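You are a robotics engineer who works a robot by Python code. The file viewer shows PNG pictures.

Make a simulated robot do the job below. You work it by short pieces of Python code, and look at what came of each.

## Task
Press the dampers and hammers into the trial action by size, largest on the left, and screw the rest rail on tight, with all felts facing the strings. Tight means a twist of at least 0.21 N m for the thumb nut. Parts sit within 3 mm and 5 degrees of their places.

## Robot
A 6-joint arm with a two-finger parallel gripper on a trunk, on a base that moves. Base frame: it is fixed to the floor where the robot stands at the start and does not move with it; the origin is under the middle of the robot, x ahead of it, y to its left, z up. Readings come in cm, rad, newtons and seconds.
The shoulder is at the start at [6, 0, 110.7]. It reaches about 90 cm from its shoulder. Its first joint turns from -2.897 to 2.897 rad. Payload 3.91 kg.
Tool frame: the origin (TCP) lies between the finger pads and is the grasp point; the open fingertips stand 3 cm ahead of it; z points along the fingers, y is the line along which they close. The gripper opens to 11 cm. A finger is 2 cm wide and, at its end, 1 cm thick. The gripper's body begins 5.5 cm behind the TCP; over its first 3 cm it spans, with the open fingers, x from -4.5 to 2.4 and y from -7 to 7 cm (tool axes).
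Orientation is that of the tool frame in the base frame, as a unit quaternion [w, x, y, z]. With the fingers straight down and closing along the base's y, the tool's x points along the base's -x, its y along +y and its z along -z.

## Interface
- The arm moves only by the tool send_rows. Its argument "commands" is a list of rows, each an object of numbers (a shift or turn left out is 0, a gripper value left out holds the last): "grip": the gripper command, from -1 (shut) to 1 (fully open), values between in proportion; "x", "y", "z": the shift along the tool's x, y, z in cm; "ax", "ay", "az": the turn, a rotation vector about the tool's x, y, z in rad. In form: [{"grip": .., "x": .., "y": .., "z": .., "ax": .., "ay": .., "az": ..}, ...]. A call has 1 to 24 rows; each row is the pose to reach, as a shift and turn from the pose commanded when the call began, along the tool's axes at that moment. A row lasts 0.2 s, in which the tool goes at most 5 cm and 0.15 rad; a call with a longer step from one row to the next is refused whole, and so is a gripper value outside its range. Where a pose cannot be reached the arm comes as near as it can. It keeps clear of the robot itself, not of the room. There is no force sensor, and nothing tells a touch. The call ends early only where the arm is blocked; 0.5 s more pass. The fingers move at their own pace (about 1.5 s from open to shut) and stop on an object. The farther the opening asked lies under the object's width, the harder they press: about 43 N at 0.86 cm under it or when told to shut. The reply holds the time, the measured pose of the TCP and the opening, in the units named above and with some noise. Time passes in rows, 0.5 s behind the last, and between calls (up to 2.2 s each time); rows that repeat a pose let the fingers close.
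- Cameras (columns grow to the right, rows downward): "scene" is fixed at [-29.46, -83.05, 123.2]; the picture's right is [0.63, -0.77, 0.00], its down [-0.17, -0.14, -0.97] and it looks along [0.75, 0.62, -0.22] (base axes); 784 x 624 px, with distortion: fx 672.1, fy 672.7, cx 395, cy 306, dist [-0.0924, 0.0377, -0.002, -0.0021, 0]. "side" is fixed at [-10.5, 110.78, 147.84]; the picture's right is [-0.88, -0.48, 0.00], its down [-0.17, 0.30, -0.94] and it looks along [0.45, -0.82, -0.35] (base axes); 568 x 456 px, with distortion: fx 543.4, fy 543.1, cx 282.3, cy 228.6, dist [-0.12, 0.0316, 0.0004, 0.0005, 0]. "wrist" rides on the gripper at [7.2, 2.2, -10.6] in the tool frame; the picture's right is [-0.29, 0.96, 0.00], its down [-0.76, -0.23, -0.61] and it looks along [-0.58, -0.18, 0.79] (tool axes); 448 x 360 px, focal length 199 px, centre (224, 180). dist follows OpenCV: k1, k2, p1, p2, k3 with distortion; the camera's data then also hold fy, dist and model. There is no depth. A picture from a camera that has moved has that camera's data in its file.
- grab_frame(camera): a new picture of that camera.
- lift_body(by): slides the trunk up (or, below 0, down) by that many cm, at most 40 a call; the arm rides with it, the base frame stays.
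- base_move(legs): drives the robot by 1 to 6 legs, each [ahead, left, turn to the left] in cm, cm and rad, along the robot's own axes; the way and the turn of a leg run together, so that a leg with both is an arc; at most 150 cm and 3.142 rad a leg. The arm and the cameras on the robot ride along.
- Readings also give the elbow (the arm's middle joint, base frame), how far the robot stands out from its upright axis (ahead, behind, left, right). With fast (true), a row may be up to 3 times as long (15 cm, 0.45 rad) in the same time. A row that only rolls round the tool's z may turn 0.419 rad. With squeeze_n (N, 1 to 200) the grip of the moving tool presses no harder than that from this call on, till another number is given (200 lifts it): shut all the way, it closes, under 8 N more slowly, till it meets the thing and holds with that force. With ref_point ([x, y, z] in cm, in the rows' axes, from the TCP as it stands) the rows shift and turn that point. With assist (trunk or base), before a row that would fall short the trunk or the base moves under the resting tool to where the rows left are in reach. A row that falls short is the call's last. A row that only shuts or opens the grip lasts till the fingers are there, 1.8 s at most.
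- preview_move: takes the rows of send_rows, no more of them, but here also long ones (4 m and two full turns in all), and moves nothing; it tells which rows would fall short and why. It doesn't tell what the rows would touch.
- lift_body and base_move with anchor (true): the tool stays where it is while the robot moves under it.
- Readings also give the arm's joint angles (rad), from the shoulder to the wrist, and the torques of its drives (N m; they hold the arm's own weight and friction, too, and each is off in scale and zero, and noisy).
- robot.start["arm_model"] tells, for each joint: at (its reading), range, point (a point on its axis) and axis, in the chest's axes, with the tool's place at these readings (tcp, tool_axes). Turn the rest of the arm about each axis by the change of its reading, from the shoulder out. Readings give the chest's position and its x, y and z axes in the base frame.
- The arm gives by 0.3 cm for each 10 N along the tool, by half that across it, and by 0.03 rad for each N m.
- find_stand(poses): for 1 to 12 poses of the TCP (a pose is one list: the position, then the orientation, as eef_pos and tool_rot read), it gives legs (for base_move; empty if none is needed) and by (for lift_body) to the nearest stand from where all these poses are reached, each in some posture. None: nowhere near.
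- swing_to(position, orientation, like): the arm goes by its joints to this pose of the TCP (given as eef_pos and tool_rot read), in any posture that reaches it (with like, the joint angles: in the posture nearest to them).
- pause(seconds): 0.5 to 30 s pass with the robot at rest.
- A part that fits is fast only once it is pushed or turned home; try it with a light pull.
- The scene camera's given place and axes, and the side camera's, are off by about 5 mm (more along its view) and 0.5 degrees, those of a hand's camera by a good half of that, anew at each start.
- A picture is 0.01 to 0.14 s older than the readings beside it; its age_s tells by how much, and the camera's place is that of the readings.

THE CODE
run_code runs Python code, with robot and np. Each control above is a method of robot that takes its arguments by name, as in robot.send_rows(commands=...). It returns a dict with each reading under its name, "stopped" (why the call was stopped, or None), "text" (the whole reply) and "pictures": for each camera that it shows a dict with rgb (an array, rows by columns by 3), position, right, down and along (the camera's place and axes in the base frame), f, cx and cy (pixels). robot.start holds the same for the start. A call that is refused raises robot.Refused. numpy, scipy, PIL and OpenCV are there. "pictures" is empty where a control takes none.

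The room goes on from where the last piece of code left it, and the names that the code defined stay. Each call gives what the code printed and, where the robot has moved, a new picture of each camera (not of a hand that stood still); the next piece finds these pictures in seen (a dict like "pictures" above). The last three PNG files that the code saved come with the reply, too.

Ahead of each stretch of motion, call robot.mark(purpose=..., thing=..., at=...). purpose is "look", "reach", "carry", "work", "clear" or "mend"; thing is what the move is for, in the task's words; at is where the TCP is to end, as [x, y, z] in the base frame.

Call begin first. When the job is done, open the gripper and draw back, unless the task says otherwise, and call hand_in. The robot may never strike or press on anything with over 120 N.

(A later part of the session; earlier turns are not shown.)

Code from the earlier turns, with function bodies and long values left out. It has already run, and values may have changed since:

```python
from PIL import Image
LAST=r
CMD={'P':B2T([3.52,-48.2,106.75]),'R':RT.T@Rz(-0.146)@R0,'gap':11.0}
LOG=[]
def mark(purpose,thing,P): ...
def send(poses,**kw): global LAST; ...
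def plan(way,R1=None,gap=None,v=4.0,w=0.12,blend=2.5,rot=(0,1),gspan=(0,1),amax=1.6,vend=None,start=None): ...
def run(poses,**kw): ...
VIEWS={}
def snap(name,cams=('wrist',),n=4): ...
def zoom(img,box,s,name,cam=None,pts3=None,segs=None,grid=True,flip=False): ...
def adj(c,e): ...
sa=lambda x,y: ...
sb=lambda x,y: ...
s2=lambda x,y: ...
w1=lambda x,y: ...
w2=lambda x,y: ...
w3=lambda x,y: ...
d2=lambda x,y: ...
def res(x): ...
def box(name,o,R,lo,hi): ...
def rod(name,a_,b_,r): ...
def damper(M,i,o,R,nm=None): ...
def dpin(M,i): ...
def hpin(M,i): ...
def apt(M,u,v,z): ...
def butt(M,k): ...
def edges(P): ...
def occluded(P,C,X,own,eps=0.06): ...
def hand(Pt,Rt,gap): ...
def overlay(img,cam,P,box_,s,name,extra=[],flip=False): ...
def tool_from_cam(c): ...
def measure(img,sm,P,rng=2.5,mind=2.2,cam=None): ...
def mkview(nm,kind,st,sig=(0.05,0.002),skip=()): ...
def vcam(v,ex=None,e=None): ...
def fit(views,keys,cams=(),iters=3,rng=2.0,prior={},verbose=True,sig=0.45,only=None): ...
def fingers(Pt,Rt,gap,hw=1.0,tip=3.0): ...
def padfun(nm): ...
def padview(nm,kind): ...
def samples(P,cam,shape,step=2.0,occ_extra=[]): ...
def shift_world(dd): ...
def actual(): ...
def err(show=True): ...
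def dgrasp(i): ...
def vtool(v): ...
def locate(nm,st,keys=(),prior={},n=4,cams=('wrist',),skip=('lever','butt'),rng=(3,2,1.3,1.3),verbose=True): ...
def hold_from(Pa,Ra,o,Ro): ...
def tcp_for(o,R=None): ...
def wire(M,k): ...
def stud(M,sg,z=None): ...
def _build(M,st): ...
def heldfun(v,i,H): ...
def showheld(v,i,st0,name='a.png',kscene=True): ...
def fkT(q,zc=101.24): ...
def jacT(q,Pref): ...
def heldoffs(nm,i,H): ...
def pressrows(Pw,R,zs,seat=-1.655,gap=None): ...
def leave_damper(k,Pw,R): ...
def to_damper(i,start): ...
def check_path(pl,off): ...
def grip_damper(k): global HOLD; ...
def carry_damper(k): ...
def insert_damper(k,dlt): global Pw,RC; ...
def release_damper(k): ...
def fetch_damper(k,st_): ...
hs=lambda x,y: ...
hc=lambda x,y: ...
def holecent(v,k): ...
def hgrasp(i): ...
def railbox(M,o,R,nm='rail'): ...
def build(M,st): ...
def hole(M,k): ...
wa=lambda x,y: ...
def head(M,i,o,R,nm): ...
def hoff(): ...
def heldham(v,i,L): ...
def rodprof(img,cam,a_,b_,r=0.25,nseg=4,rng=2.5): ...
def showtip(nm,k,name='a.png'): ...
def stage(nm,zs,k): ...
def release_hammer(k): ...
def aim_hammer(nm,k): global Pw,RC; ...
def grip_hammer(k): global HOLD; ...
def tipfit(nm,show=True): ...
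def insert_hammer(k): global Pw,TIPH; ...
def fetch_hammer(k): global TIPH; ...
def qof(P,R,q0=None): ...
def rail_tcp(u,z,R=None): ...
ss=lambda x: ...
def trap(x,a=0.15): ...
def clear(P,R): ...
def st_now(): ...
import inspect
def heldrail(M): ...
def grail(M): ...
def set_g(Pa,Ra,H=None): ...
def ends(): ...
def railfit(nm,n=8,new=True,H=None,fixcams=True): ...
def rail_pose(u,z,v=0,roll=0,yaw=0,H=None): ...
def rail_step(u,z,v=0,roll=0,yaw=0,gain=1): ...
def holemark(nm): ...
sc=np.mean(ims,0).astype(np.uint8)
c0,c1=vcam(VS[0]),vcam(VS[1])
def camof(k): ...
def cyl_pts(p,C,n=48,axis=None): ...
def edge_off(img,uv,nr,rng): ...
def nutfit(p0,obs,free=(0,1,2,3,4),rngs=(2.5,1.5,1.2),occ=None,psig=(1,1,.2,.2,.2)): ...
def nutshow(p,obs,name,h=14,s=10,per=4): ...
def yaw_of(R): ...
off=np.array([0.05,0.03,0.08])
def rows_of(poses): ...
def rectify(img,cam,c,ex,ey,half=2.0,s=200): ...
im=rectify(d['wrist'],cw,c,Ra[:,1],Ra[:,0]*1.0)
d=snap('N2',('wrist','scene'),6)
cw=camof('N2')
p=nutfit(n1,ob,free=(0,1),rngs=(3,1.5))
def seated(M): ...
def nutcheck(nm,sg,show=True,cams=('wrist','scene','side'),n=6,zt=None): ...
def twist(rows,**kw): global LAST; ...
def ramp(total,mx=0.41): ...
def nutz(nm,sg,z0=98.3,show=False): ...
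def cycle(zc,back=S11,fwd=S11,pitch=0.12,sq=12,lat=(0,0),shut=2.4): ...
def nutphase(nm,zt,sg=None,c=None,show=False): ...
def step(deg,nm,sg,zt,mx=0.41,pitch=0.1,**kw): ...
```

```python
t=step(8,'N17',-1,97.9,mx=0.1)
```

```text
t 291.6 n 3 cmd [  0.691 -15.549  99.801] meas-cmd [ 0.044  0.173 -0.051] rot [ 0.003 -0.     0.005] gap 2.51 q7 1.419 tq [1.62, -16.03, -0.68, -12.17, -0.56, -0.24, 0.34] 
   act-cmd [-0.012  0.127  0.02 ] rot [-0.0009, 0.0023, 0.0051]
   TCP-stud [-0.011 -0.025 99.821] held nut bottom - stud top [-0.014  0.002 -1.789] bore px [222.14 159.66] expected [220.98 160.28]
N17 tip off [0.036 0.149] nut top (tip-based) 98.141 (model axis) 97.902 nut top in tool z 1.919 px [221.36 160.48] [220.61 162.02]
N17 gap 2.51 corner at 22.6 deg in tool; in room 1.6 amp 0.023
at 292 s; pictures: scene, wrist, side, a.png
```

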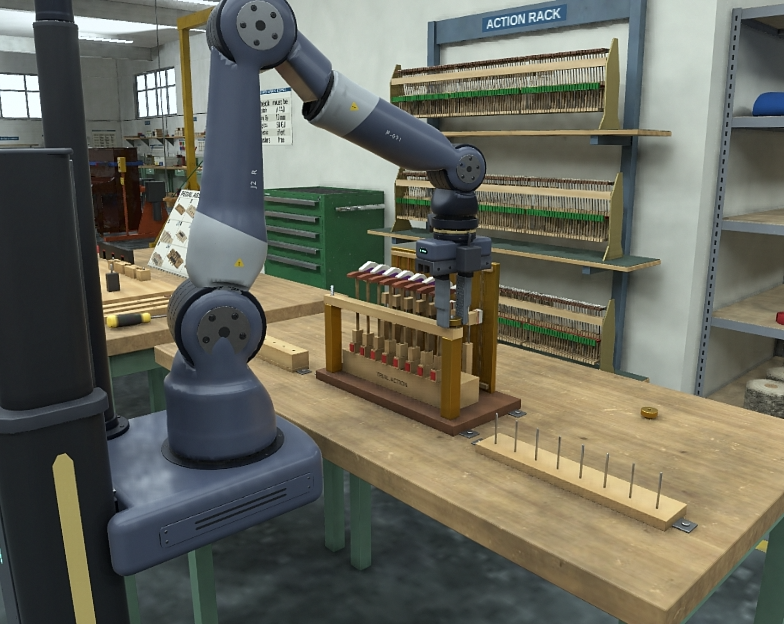

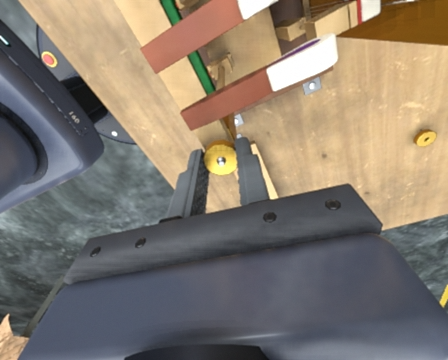

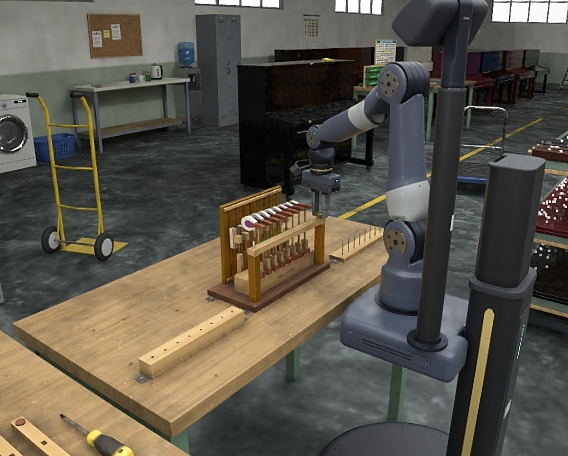

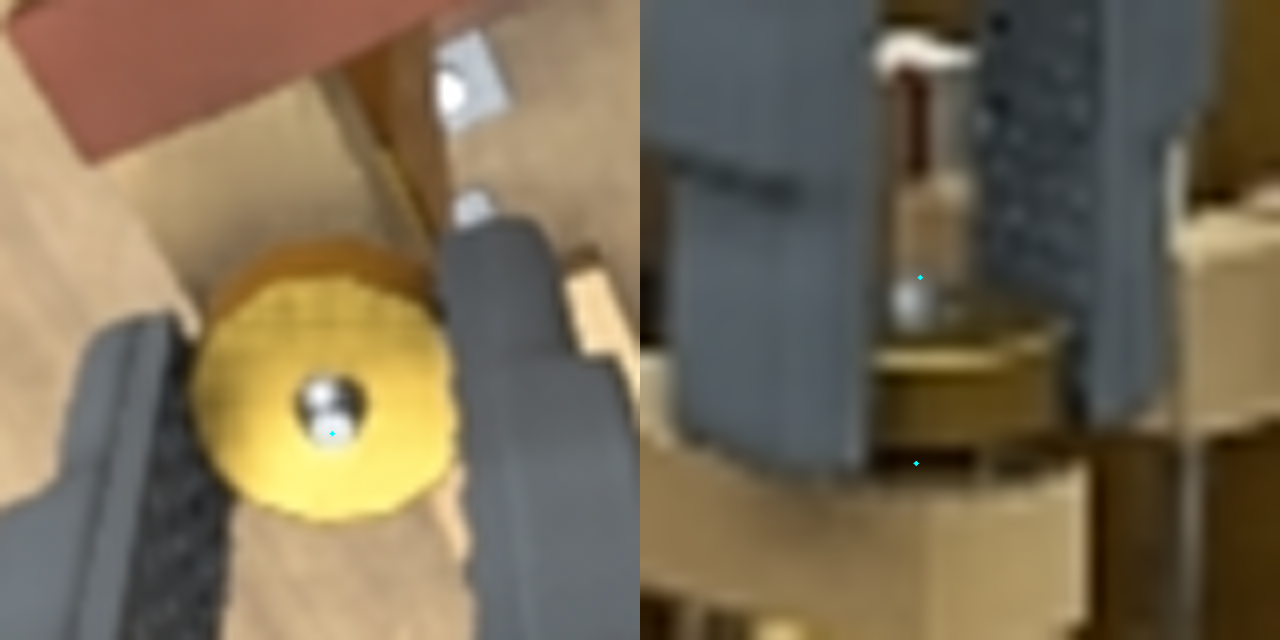

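```python
t=step(15,'N18',-1,97.9,mx=0.12)
```

```text
t 292.6 n 4 cmd [  0.691 -15.549  99.797] meas-cmd [ 0.035  0.162 -0.047] rot [0.006 0.002 0.007] gap 2.51 q7 1.677 tq [1.69, -17.5, -0.55, -11.91, -0.46, -0.29, 0.34] 
   act-cmd [0.016 0.135 0.059] rot [0.0009, 0.0056, 0.0099]
   TCP-stud [ 0.017 -0.017 99.855] held nut bottom - stud top [ 0.011  0.014 -1.755] bore px [222.13 159.38] expected [220.94 160.26]
N18 tip off [0.06  0.071] nut top (tip-based) 98.001 (model axis) 97.853 nut top in tool z 2.002 px [221.65 160.15] [220.76 162.68]
N18 gap 2.51 corner at 21.7 deg in tool; in room 15.5 amp 0.021
at 293 s; pictures: scene, wrist, side, a.png
```

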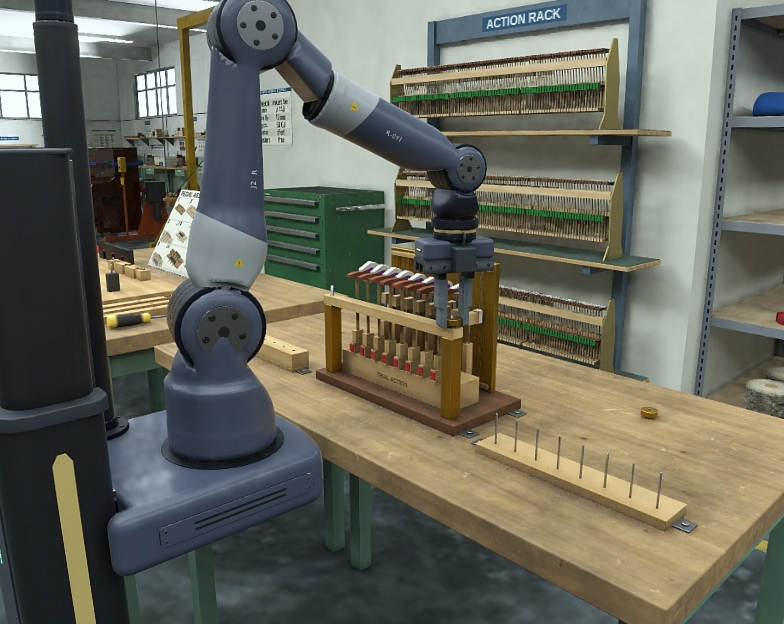

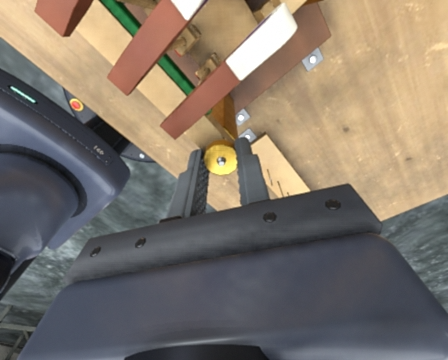

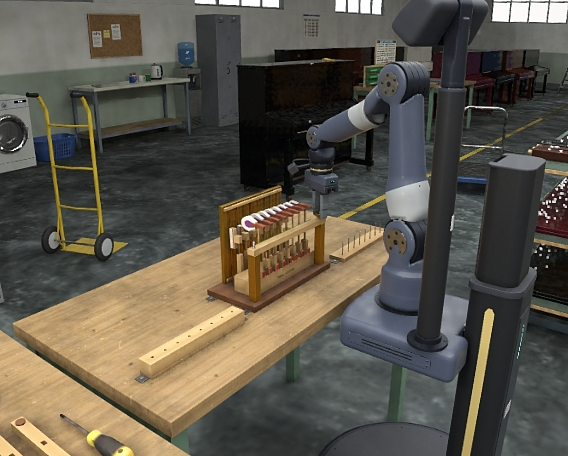

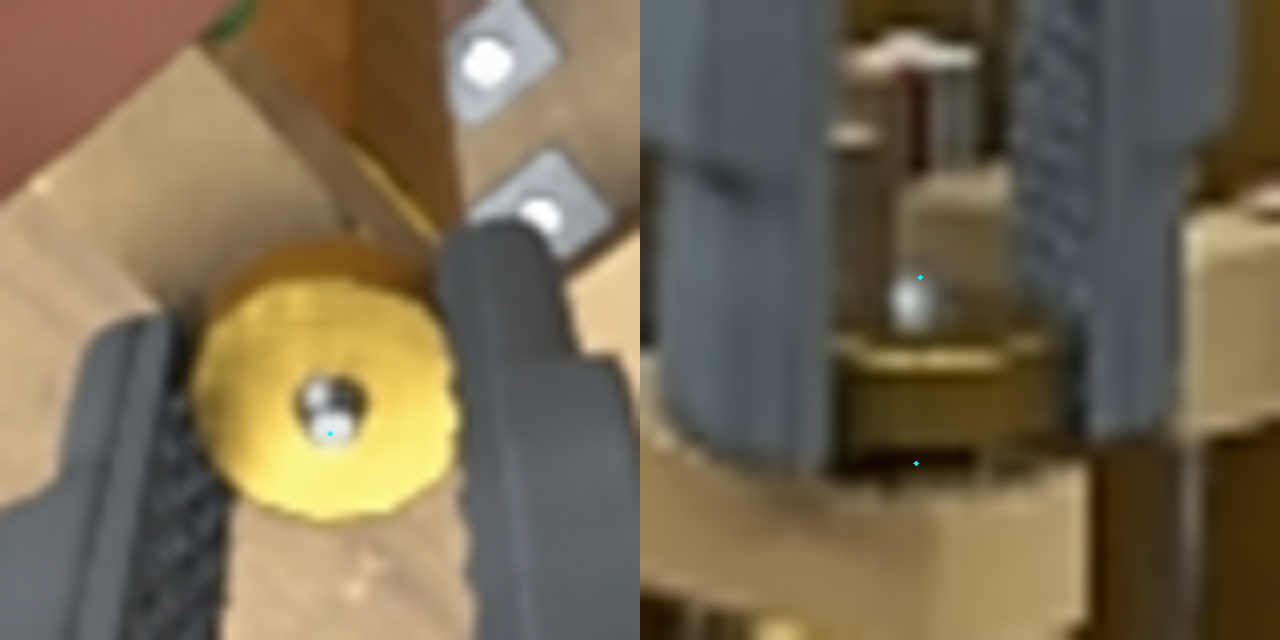

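```python
t=step(32,'N19',-1,97.88,mx=0.15)
```

```text
t 294.1 n 5 cmd [  0.691 -15.549  99.788] meas-cmd [ 0.014  0.169 -0.048] rot [ 0.004 -0.     0.002] gap 2.51 q7 2.239 tq [1.57, -16.07, -0.52, -11.83, -0.55, -0.41, 0.41] 
   act-cmd [-0.035  0.144  0.07 ] rot [0.0041, 0.0026, 0.0032]
   TCP-stud [-0.034 -0.008 99.857] held nut bottom - stud top [-0.017  0.022 -1.753] bore px [221.15 159.13] expected [220.95 160.28]
N19 tip off [-0.145 -0.006] nut top (tip-based) 97.685 (model axis) 97.912 nut top in tool z 1.946 px [221.62 160.23] [220.66 164.95]
N19 gap 2.51 corner at 22.0 deg in tool; in room 18.2 amp 0.027
at 294 s; pictures: scene, wrist, side, a.png
```

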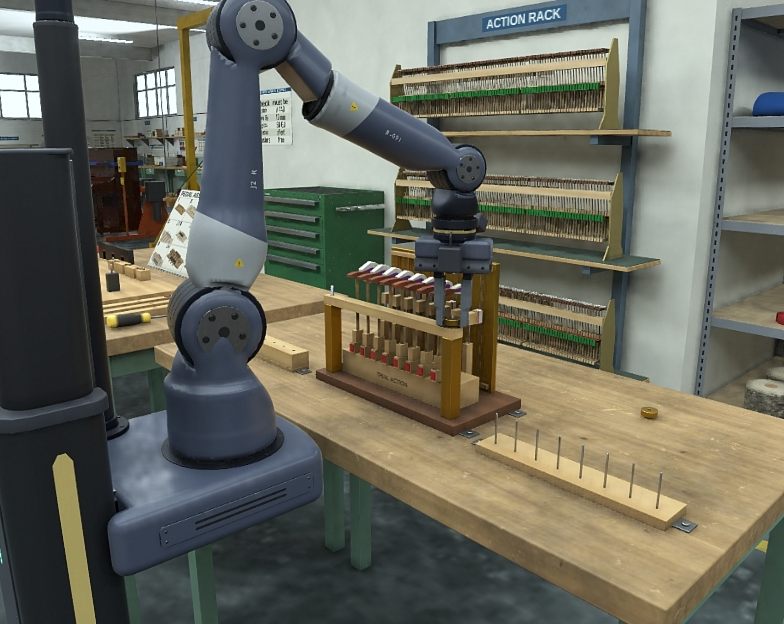

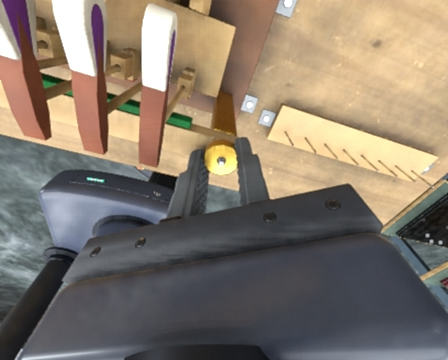

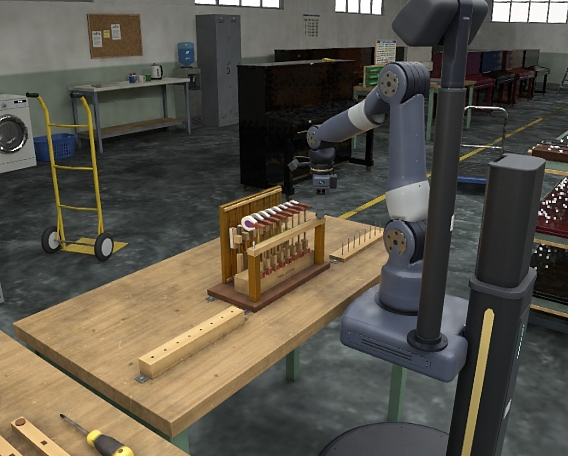

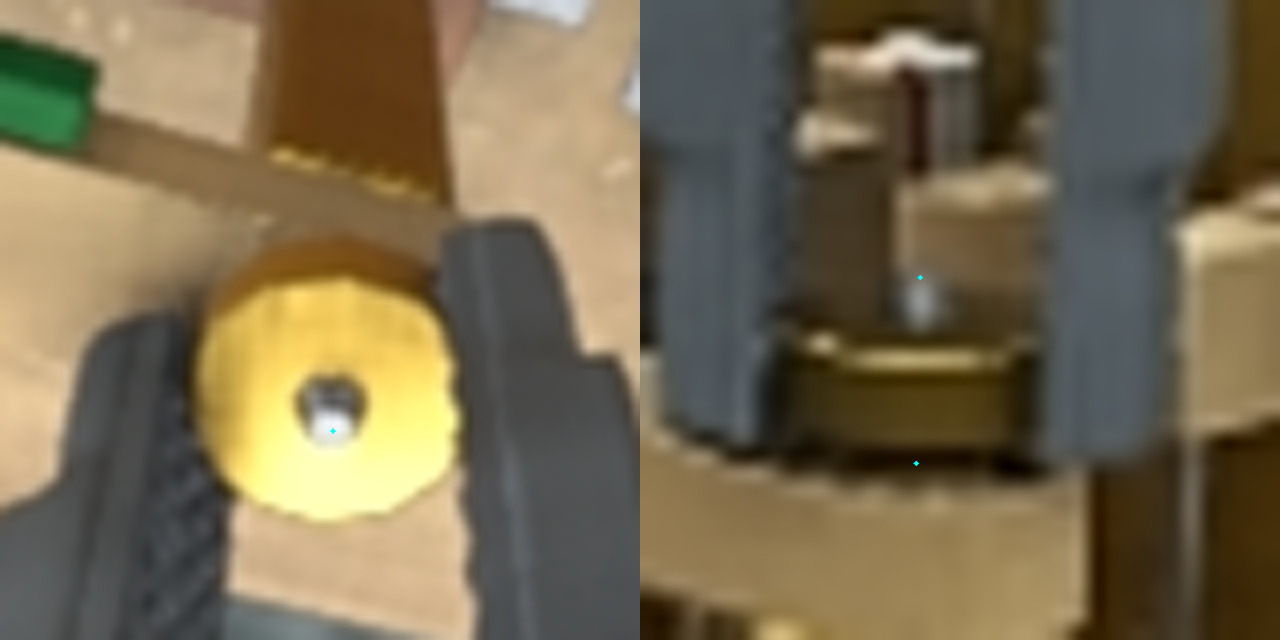

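```python
t=step(38,'N20',-1,97.88,mx=0.15)
free=[L['r']['joint torques'][6] for L in LOG[-120:-12] if 'joint torques' in L['r']]; print(np.mean(free),np.std(free))
```

```text
t 295.7 n 6 cmd [  0.691 -15.549  99.777] meas-cmd [ 0.008  0.209 -0.037] rot [0.002 0.    0.007] gap 2.51 q7 2.902 tq [0.64, -16.28, -0.54, -12.67, -0.08, -0.62, 0.42] 
   act-cmd [-0.044  0.186  0.06 ] rot [0.0006, 0.0064, 0.0095]
   TCP-stud [-0.042  0.034 99.837] held nut bottom - stud top [-0.033  0.034 -1.773] bore px [220.68 159.2 ] expected [220.93 160.29]
N20 tip off [0.008 0.016] nut top (tip-based) 97.93 (model axis) 97.928 nut top in tool z 1.909 px [221.43 160.2 ] [220.94 163.25]
N20 gap 2.51 corner at 23.2 deg in tool; in room 27.0 amp 0.029
0.1502777777777778 0.036015900123811916
at 296 s; pictures: scene, wrist, side, a.png
```

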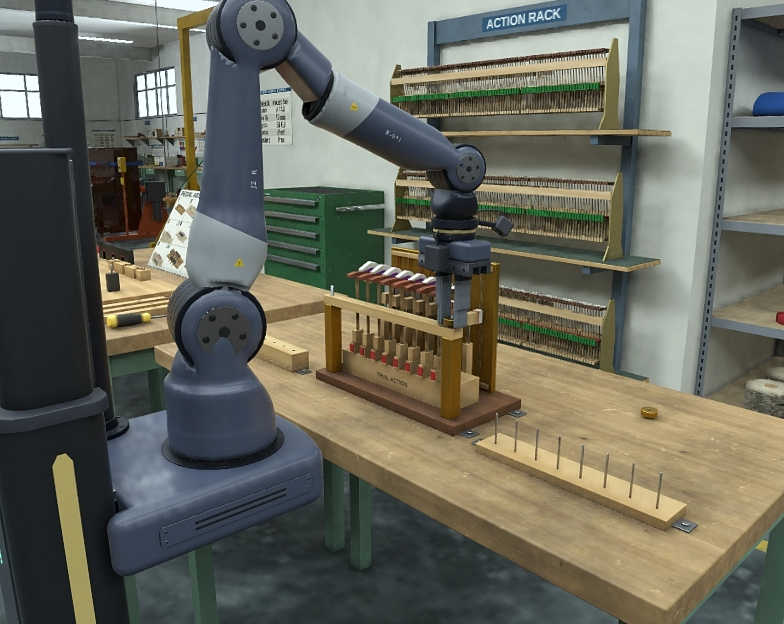

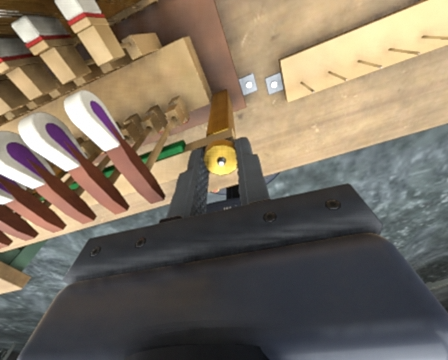

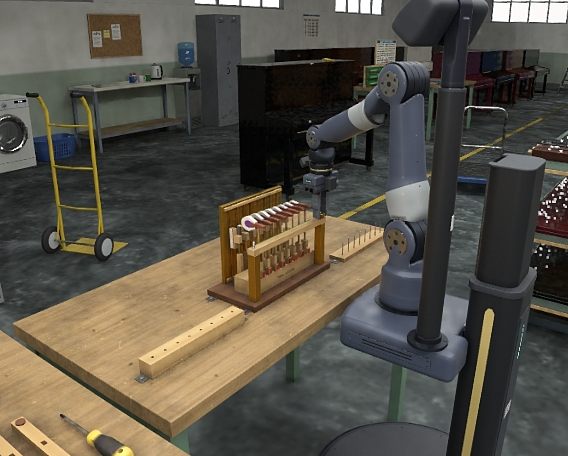

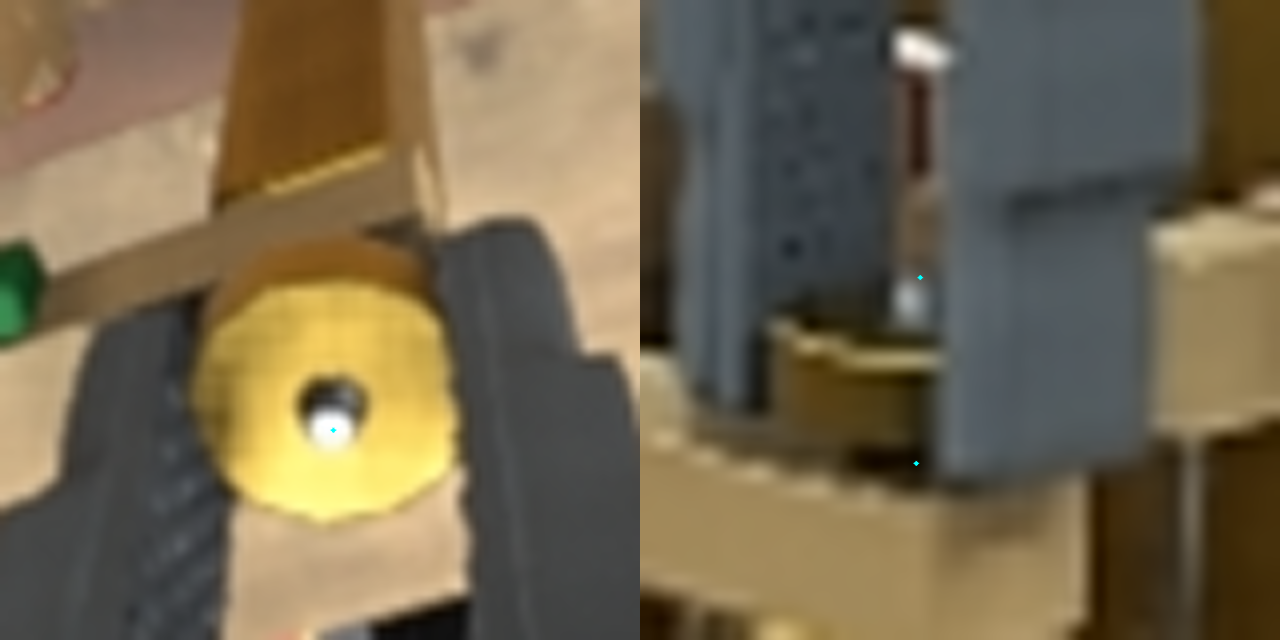

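```python
r=cycle(99.82,back=np.radians(90),fwd=0,sq=28,shut=0.0,lat=(0.02,-0.02))
t=step(65,'N21',-1,97.88,mx=0.2)
```

```text
t 298.5 n 7 cmd [  0.711 -15.569  99.82 ] meas-cmd [ 0.012 -0.     0.04 ] rot [0.001 0.001 0.002] gap 2.51 q7 1.339 tq [0.21, -16.95, -0.52, -11.21, 0.22, -0.22, 0.14] 
t 300.3 n 7 cmd [  0.711 -15.569  99.802] meas-cmd [-0.039  0.002  0.138] rot [ 0.004 -0.001  0.002] gap 2.67 q7 2.468 tq [1.45, -17.94, -0.67, -12.93, -0.37, -0.55, 0.42] 
   act-cmd [-0.021  0.199  0.059] rot [0.0018, 0.0031, 0.0028]
   TCP-stud [ 0.001  0.027 99.861] held nut bottom - stud top [ 0.019  0.044 -1.749] bore px [220.9  159.51] expected [220.93 160.29]
N21 tip off [0.018 0.025] nut top (tip-based) 97.945 (model axis) 97.914 nut top in tool z 1.946 px [221.54 160.6 ] [221.09 163.53]
N21 gap 2.67 corner at 4.4 deg in tool; in room 13.6 amp 0.009
at 300 s; pictures: scene, wrist, side, a.png
```

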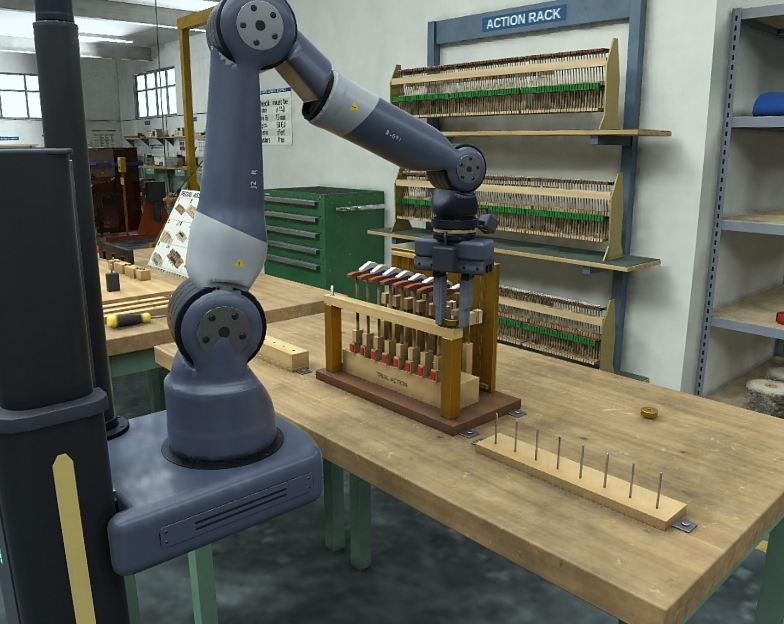

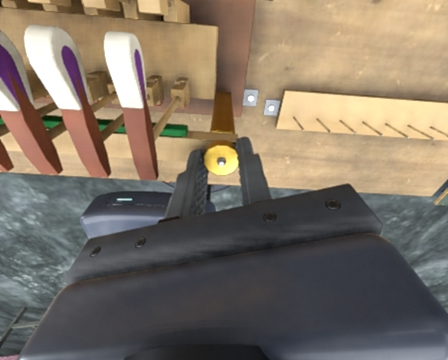

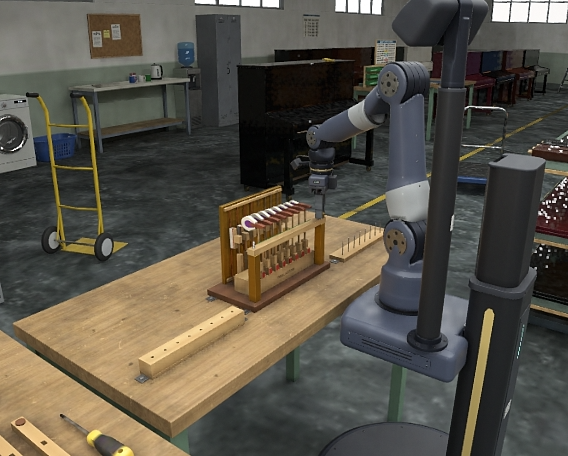

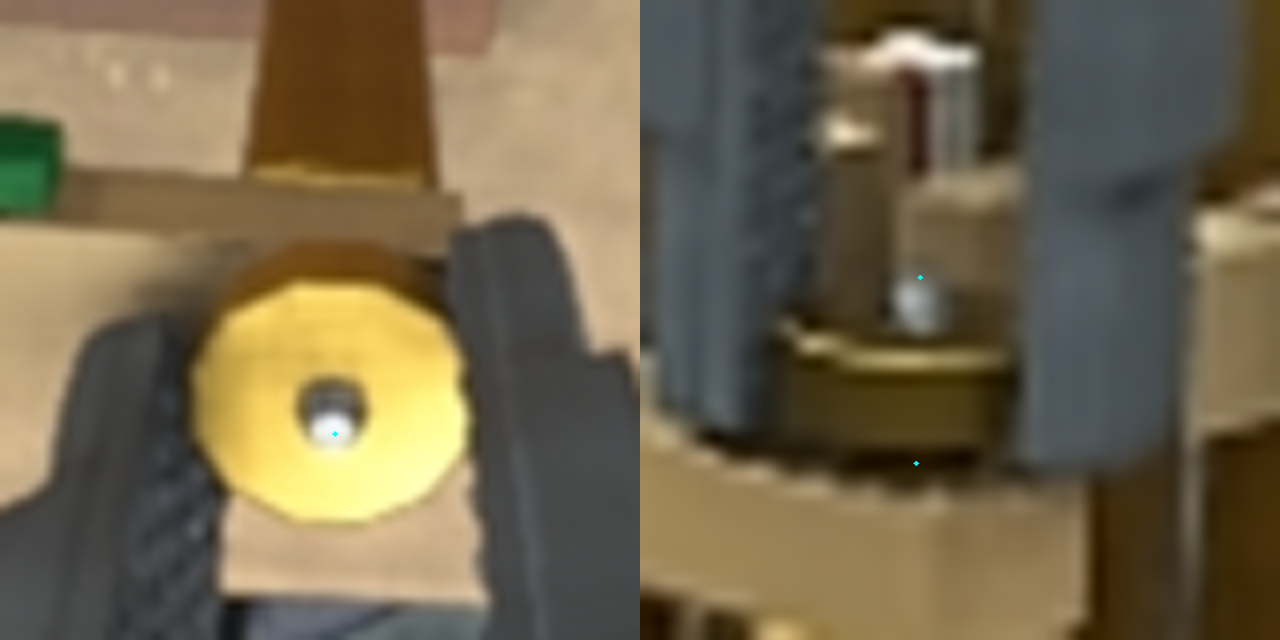

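```python
ob=[(sc,c0)]+[(VIEWS[k]['wrist'],camof(k)) for k in ('N1','N2','N16','N17','N14','h7','i7')]
n2b=nutfit([27.78,-35.44,80.42,81.31,1.36],ob,free=(0,1))
for o_ in ob: nutfit(n2b,[o_],free=(0,1))
nutshow(n2b,ob,'a.png',h=20,s=7)
d=VIEWS['N2']; cw=camof('N2'); p=nutfit(n2b,[(d['wrist'],cw)],free=(0,1))
im=rectify(d['wrist'],cw,np.array([p[0],p[1],81.31]),np.array([0,-1.,0]),np.array([1.,0,0]),half=1.8,s=200); Image.fromarray(im).save('b.png')
t=nutphase('N2',81.31,c=np.array([p[0],p[1],81.31]))
d=VIEWS['N1']; cw=camof('N1'); p=nutfit(n2b,[(d['wrist'],cw)],free=(0,1)); t=nutphase('N1',81.31,c=np.array([p[0],p[1],81.31]))
print(np.degrees(yaw_of(CMD['R'])))
```

```text
[ 27.788 -35.409  80.42   81.31    1.36 ] mad 0.23
[ 27.763 -35.442  80.42   81.31    1.36 ] mad 0.14
[ 27.807 -35.443  80.42   81.31    1.36 ] mad 0.38
[ 27.777 -35.259  80.42   81.31    1.36 ] mad 0.34
[ 27.718 -35.247  80.42   81.31    1.36 ] mad 0.38
[ 27.745 -35.394  80.42   81.31    1.36 ] mad 0.37
[ 27.773 -35.323  80.42   81.31    1.36 ] mad 0.35
[ 27.791 -35.427  80.42   81.31    1.36 ] mad 0.07
[ 27.752 -35.404  80.42   81.31    1.36 ] mad 0.2
Traceback (most recent call last):
  File "code113", line 4, in <module>
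    nutshow(n2b,ob,'a.png',h=20,s=7)
    ~~~~~~~^^^^^^^^^^^^^^^^^^^^^^^^^
  File "code87", line 39, in nutshow
    tiles.append(zoom(img,(x-h,y-h,x+h,y+h),s,None,c,list(X)+list(T_)+[np.array([p[0],p[1],p[3]])]))
                 ~~~~^^^^^^^^^^^^^^^^^^^^^^^^^^^^^^^^^^^^^^^^^^^^^^^^^^^^^^^^^^^^^^^^^^^^^^^^^^^^^^
  File "code10", line 4, in zoom
    im=cv2.resize(np.ascontiguousarray(img[y0:y1,x0:x1]),None,fx=s,fy=s,interpolation=cv2.INTER_CUBIC)
cv2.error: OpenCV(4.12.0) /io/opencv/modules/imgproc/src/resize.cpp:4208: error: (-215:Assertion failed) !ssize.empty() in function 'resize'
at 300 s; pictures: none, as the robot has not moved
```

```python
for k in ('N2','N1'):
    d=VIEWS[k]; cw=camof(k); p=nutfit(n2b,[(d['wrist'],cw)],free=(0,1)); t=nutphase(k,81.31,c=np.array([p[0],p[1],81.31]))
im=rectify(d['wrist'],cw,np.array([p[0],p[1],81.31]),np.array([0,-1.,0]),np.array([1.,0,0]),half=1.8,s=200); Image.fromarray(im).save('b.png')
src=inspect.getsource(plan).replace('def plan(way,R1=None,','def planz(way,turn=0.0,').replace("R1=Ra if R1 is None else R1","pass").replace("rv=Rot.from_matrix(R1@Ra.T).as_rotvec()","rv=np.array([0,0,turn])").replace("out.append((P,Rot.from_rotvec(rv*f).as_matrix()@Ra,g))","out.append((P,turn*f,g))")
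exec(src)
def runz(pl,**kw):
    """pl: (P, turn to the left from the start, gap)"""
    n=int(np.ceil(len(pl)/24)); m=int(np.ceil(len(pl)/n)); a0=0
    for i in range(0,len(pl),m):
        part=pl[i:i+m]; r=twist([(-(a_-a0),P-CMD['P'],g_) for P,a_,g_ in part],**kw); a0=part[-1][1]
        if r['stopped']: break
    return r
def prevz(pl):
    rows=[]
    for P,a_,g_ in pl:
        d_=CMD['R'].T@(P-CMD['P']); rows.append(dict(x=float(d_[0]),y=float(d_[1]),z=float(d_[2]),az=float(-a_)))
    return robot.preview_move(commands=rows)['text']
y0=yaw_of(CMD['R']); print(np.degrees(y0))
Pg2=np.array([27.78,-35.41,83.3])
pl=planz([CMD['P']*[1,1,0]+[0,0,104.2],[20,-31,98],Pg2-off+[0,0,5],Pg2-off],2.3,gap=4.2,v=4.2,w=0.25,blend=[2.2,10,4],rot=(0.06,0.92),gspan=(0.3,1),vend=(1.2,1.0))
for p_ in pl: print(p_[0].round(1),round(np.degrees(p_[1]+y0)),p_[2])
print(prevz(pl))
```

```text
[ 27.777 -35.259  80.42   81.31    1.36 ] mad 0.34
N2 gap 2.72 corner at 15.0 deg in tool; in room 5.1 amp 0.007
[ 27.807 -35.443  80.42   81.31    1.36 ] mad 0.38
N1 gap 4.19 corner at 17.8 deg in tool; in room 7.8 amp 0.017
-159.35719900777923
[  0.7 -15.6 100.7] -159 None
[  0.8 -15.6 102.7] -159 None
[  1.5 -16.2 103.7] -156 None
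[  3.  -17.4 103.5] -152 None
[  5.6 -19.5 102.6] -142 None
[  8.6 -21.9 101.7] -129 None
[ 11.3 -24.  100.8] -115 4.2
[ 13.8 -26.  100. ] -102 4.2
[ 16.2 -27.9  98.9] -88 4.2
[ 18.7 -29.7  97.6] -75 4.2
[ 21.1 -31.5  95.9] -61 4.2
[ 23.6 -33.1  93.4] -48 4.2
[ 25.9 -34.4  90.5] -36 4.2
[ 27.3 -35.2  87.5] -29 4.2
[ 27.7 -35.4  85.1] -28 4.2
[ 27.7 -35.4  84. ] -28 4.2
[ 27.7 -35.4  83.2] -28 4.2
every row is in reach
at 300 s; pictures: scene, wrist, side, b.png
```

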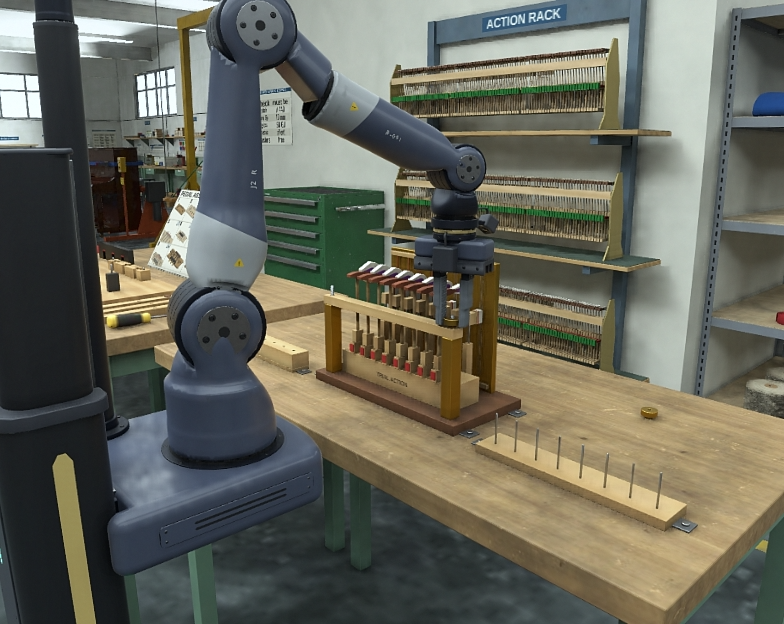

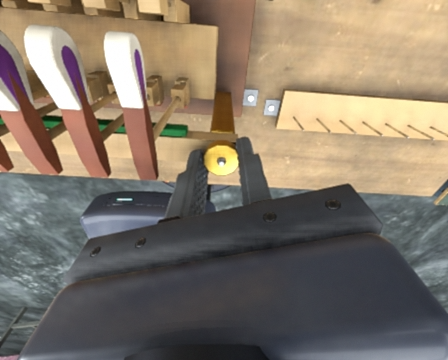

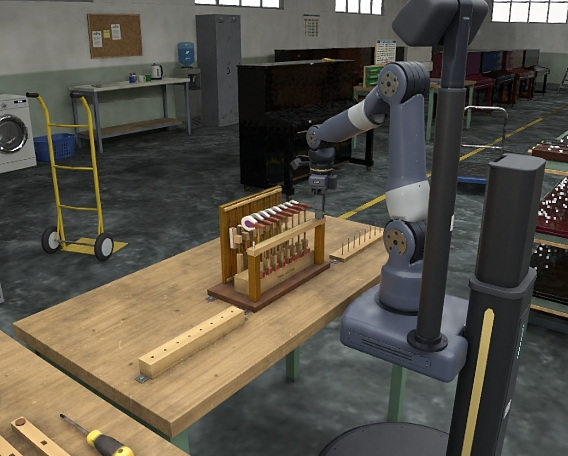

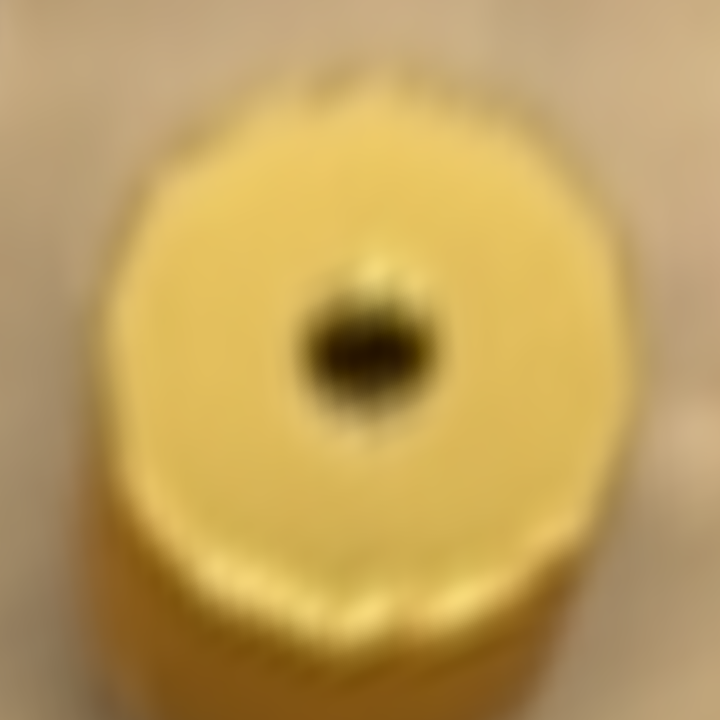

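```python
mark('clear','thumb nut',CMD['P'])
r=twist([(0,[0,0,0],3.5)],squeeze_n=20)
pl=planz([CMD['P']*[1,1,0]+[0,0,104.2],[20,-31,98],Pg2-off+[0,0,5],Pg2-off],np.radians(-29.5)-y0,gap=4.2,v=4.2,w=0.25,blend=[2.2,10,4],rot=(0.06,0.92),gspan=(0.3,1),vend=(1.2,1.0))
mark('reach','thumb nut',Pg2)
try: r=runz(pl)
except robot.Refused as ex:
    print('refused',ex)
    pl=planz([CMD['P']*[1,1,0]+[0,0,104.2],[20,-31,98],Pg2-off+[0,0,5],Pg2-off],np.radians(-29.5)-y0,gap=4.2,v=4.2,w=0.146,blend=[2.2,10,4],rot=(0.04,0.95),gspan=(0.3,1),vend=(1.2,1.0))
    r=runz(pl)
d=snap('M1',('wrist','scene','side'),6)
print(LAST['joint angles'],LAST['chest position'])
cw=camof('M1'); Pa,Ra=tool_from_cam(d['wrist_cam']); 
ob=[(d['wrist'],cw,hand(Pa,Ra,d['gap']))]
p=nutfit(n2b,ob,free=(0,1),rngs=(5,3,1.5)); print('nut in tool',Ra.T@(np.array([p[0],p[1],p[3]])-Pa),Pa)
t=nutphase('M1',81.31,c=np.array([p[0],p[1],81.31]))
nutshow(p,ob,'a.png',h=50,s=9,per=1)
zoom(d['scene'],(620,380,680,430),16,'b.png')
zoom(d['scene'],(430,300,480,345),16,'c.png')
```

```text
t 300.9 n 1 cmd [  0.711 -15.569  99.802] meas-cmd [0.152 0.081 0.138] rot [ 0.004 -0.001 -0.   ] gap 3.5 q7 2.468 tq [0.33, -15.33, -0.78, -9.9, -0.12, 0.11, 0.15] 
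refused row 5 steps farther than a row can; nothing moved
t 306.2 n 21 cmd [ 27.73 -35.44  83.22] meas-cmd [ 0.056 -0.13   0.18 ] rot [0. 0. 0.] gap 4.18 q7 0.049 tq [0.24, -38.64, -0.68, -10.95, -0.06, 0.26, 0.18] 
[0.464, 1.372, 0.0, 0.332, 0.0, 1.436, 0.049] [15.53, -10.82, 101.31]
[ 27.877 -35.462  80.42   81.31    1.36 ] mad 0.24
nut in tool [-0.048 -0.063  2.15 ] [ 27.865 -35.378  83.46 ]
M1 gap 4.18 corner at 10.3 deg in tool; in room 9.7 amp 0.018
at 306 s; pictures: scene, wrist, side, a.png, b.png, c.png
```

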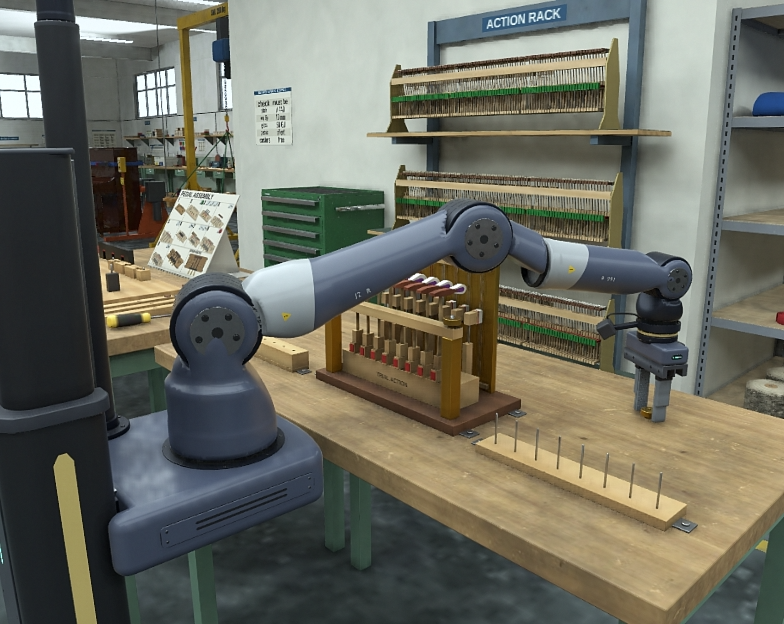

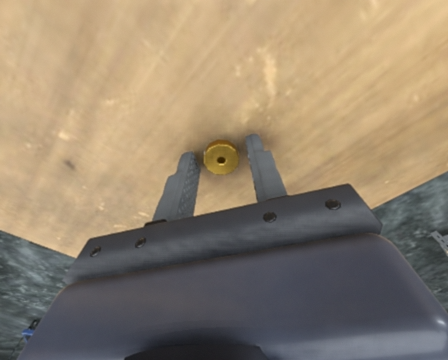

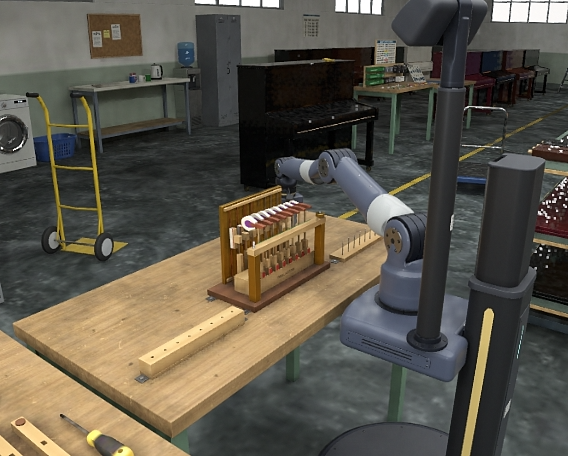

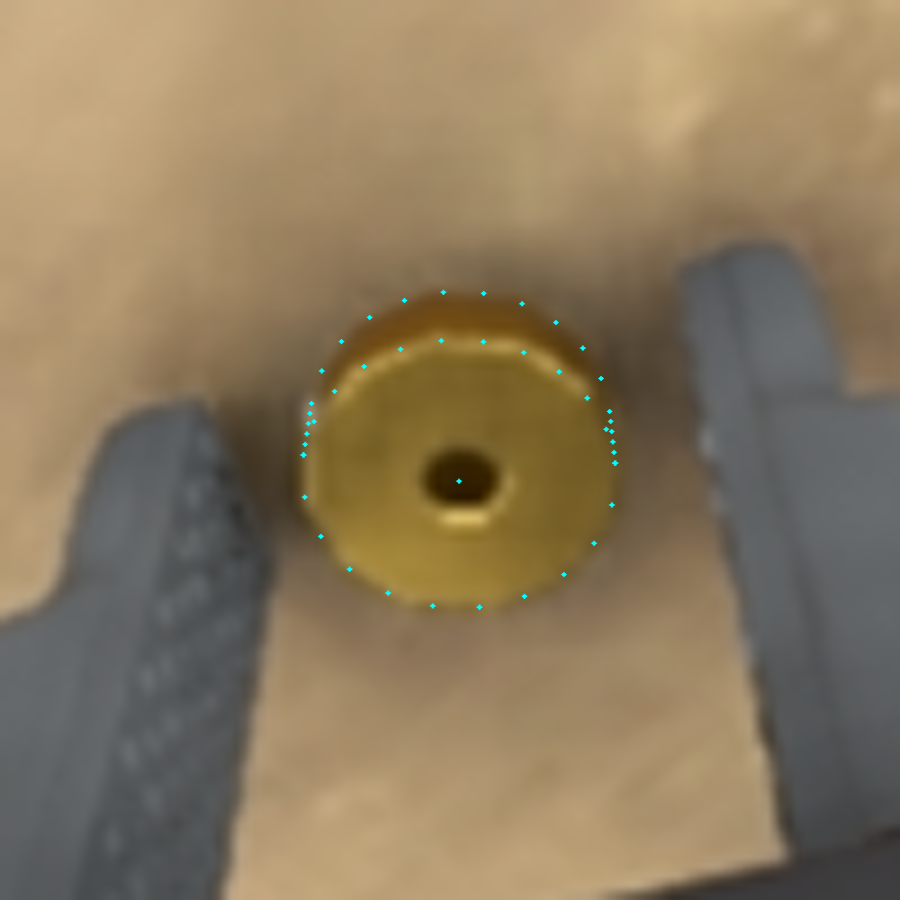

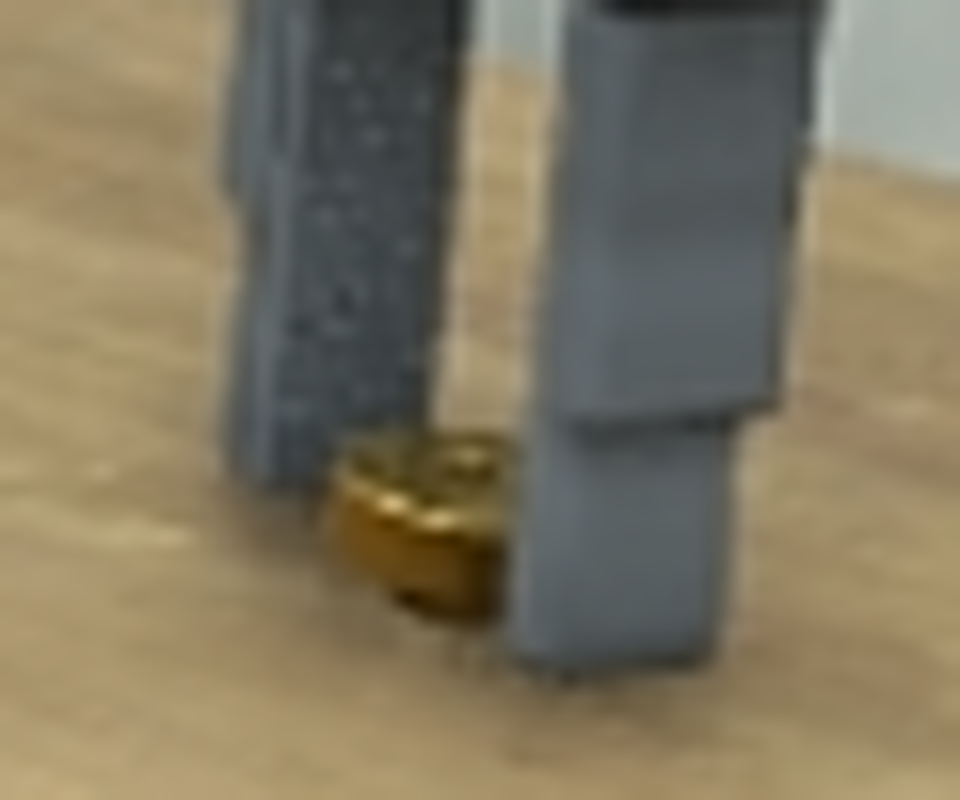

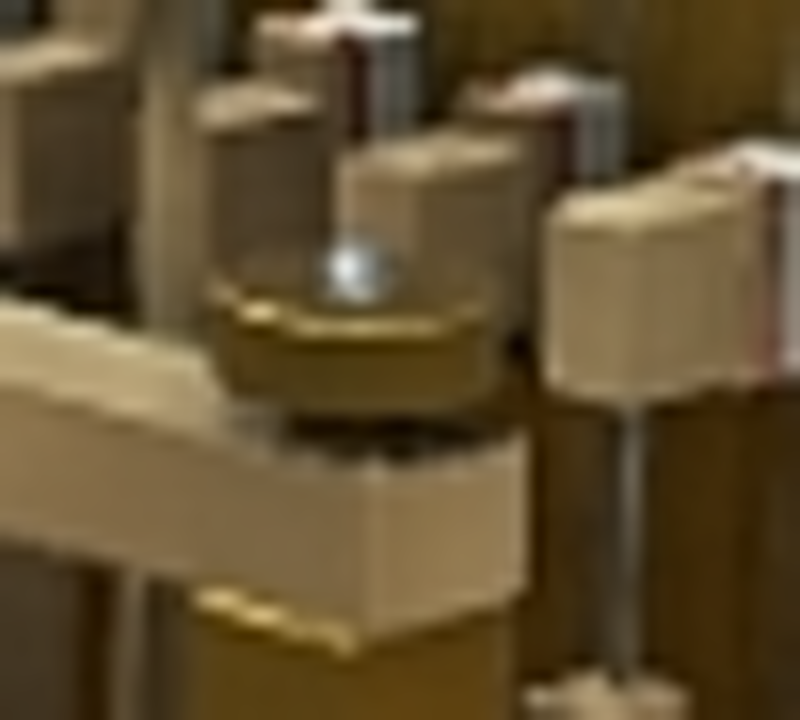

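```python
Pc=CMD['P']+[0,0,-0.15]
r=send([(Pc,CMD['R'],3.4),(Pc,CMD['R'],0.0)],squeeze_n=20)
d=snap('M2',('wrist','scene'),6)
print(LAST['joint torques'])
cw=camof('M2'); Pa,Ra=tool_from_cam(d['wrist_cam']); 
ob=[(d['wrist'],cw,hand(Pa,Ra,d['gap']))]
p=nutfit(n2b,ob,free=(0,1),rngs=(3,1.5)); q=Ra.T@(np.array([p[0],p[1],p[3]])-Pa); print('nut in tool',q,Pa,cw.proj(np.array([p[0],p[1],p[3]])))
t=nutphase('M2',81.31,c=np.array([p[0],p[1],81.31]))
nutshow(p,ob,'a.png',h=50,s=9,per=1)
```

```text
t 307.7 n 2 cmd [ 27.73 -35.44  83.07] meas-cmd [ 0.05  -0.019  0.17 ] rot [0.001 0.004 0.   ] gap 2.7 
[0.21, -39.23, -0.74, -11.15, -0.02, 0.12, 0.19]
[ 27.805 -35.442  80.42   81.31    1.36 ] mad 0.08
nut in tool [-0.117  0.007  1.916] [ 27.71  -35.393  83.226] [221.605 162.079]
M2 gap 2.7 corner at 10.7 deg in tool; in room 10.1 amp 0.014
at 308 s; pictures: scene, wrist, side, a.png
```

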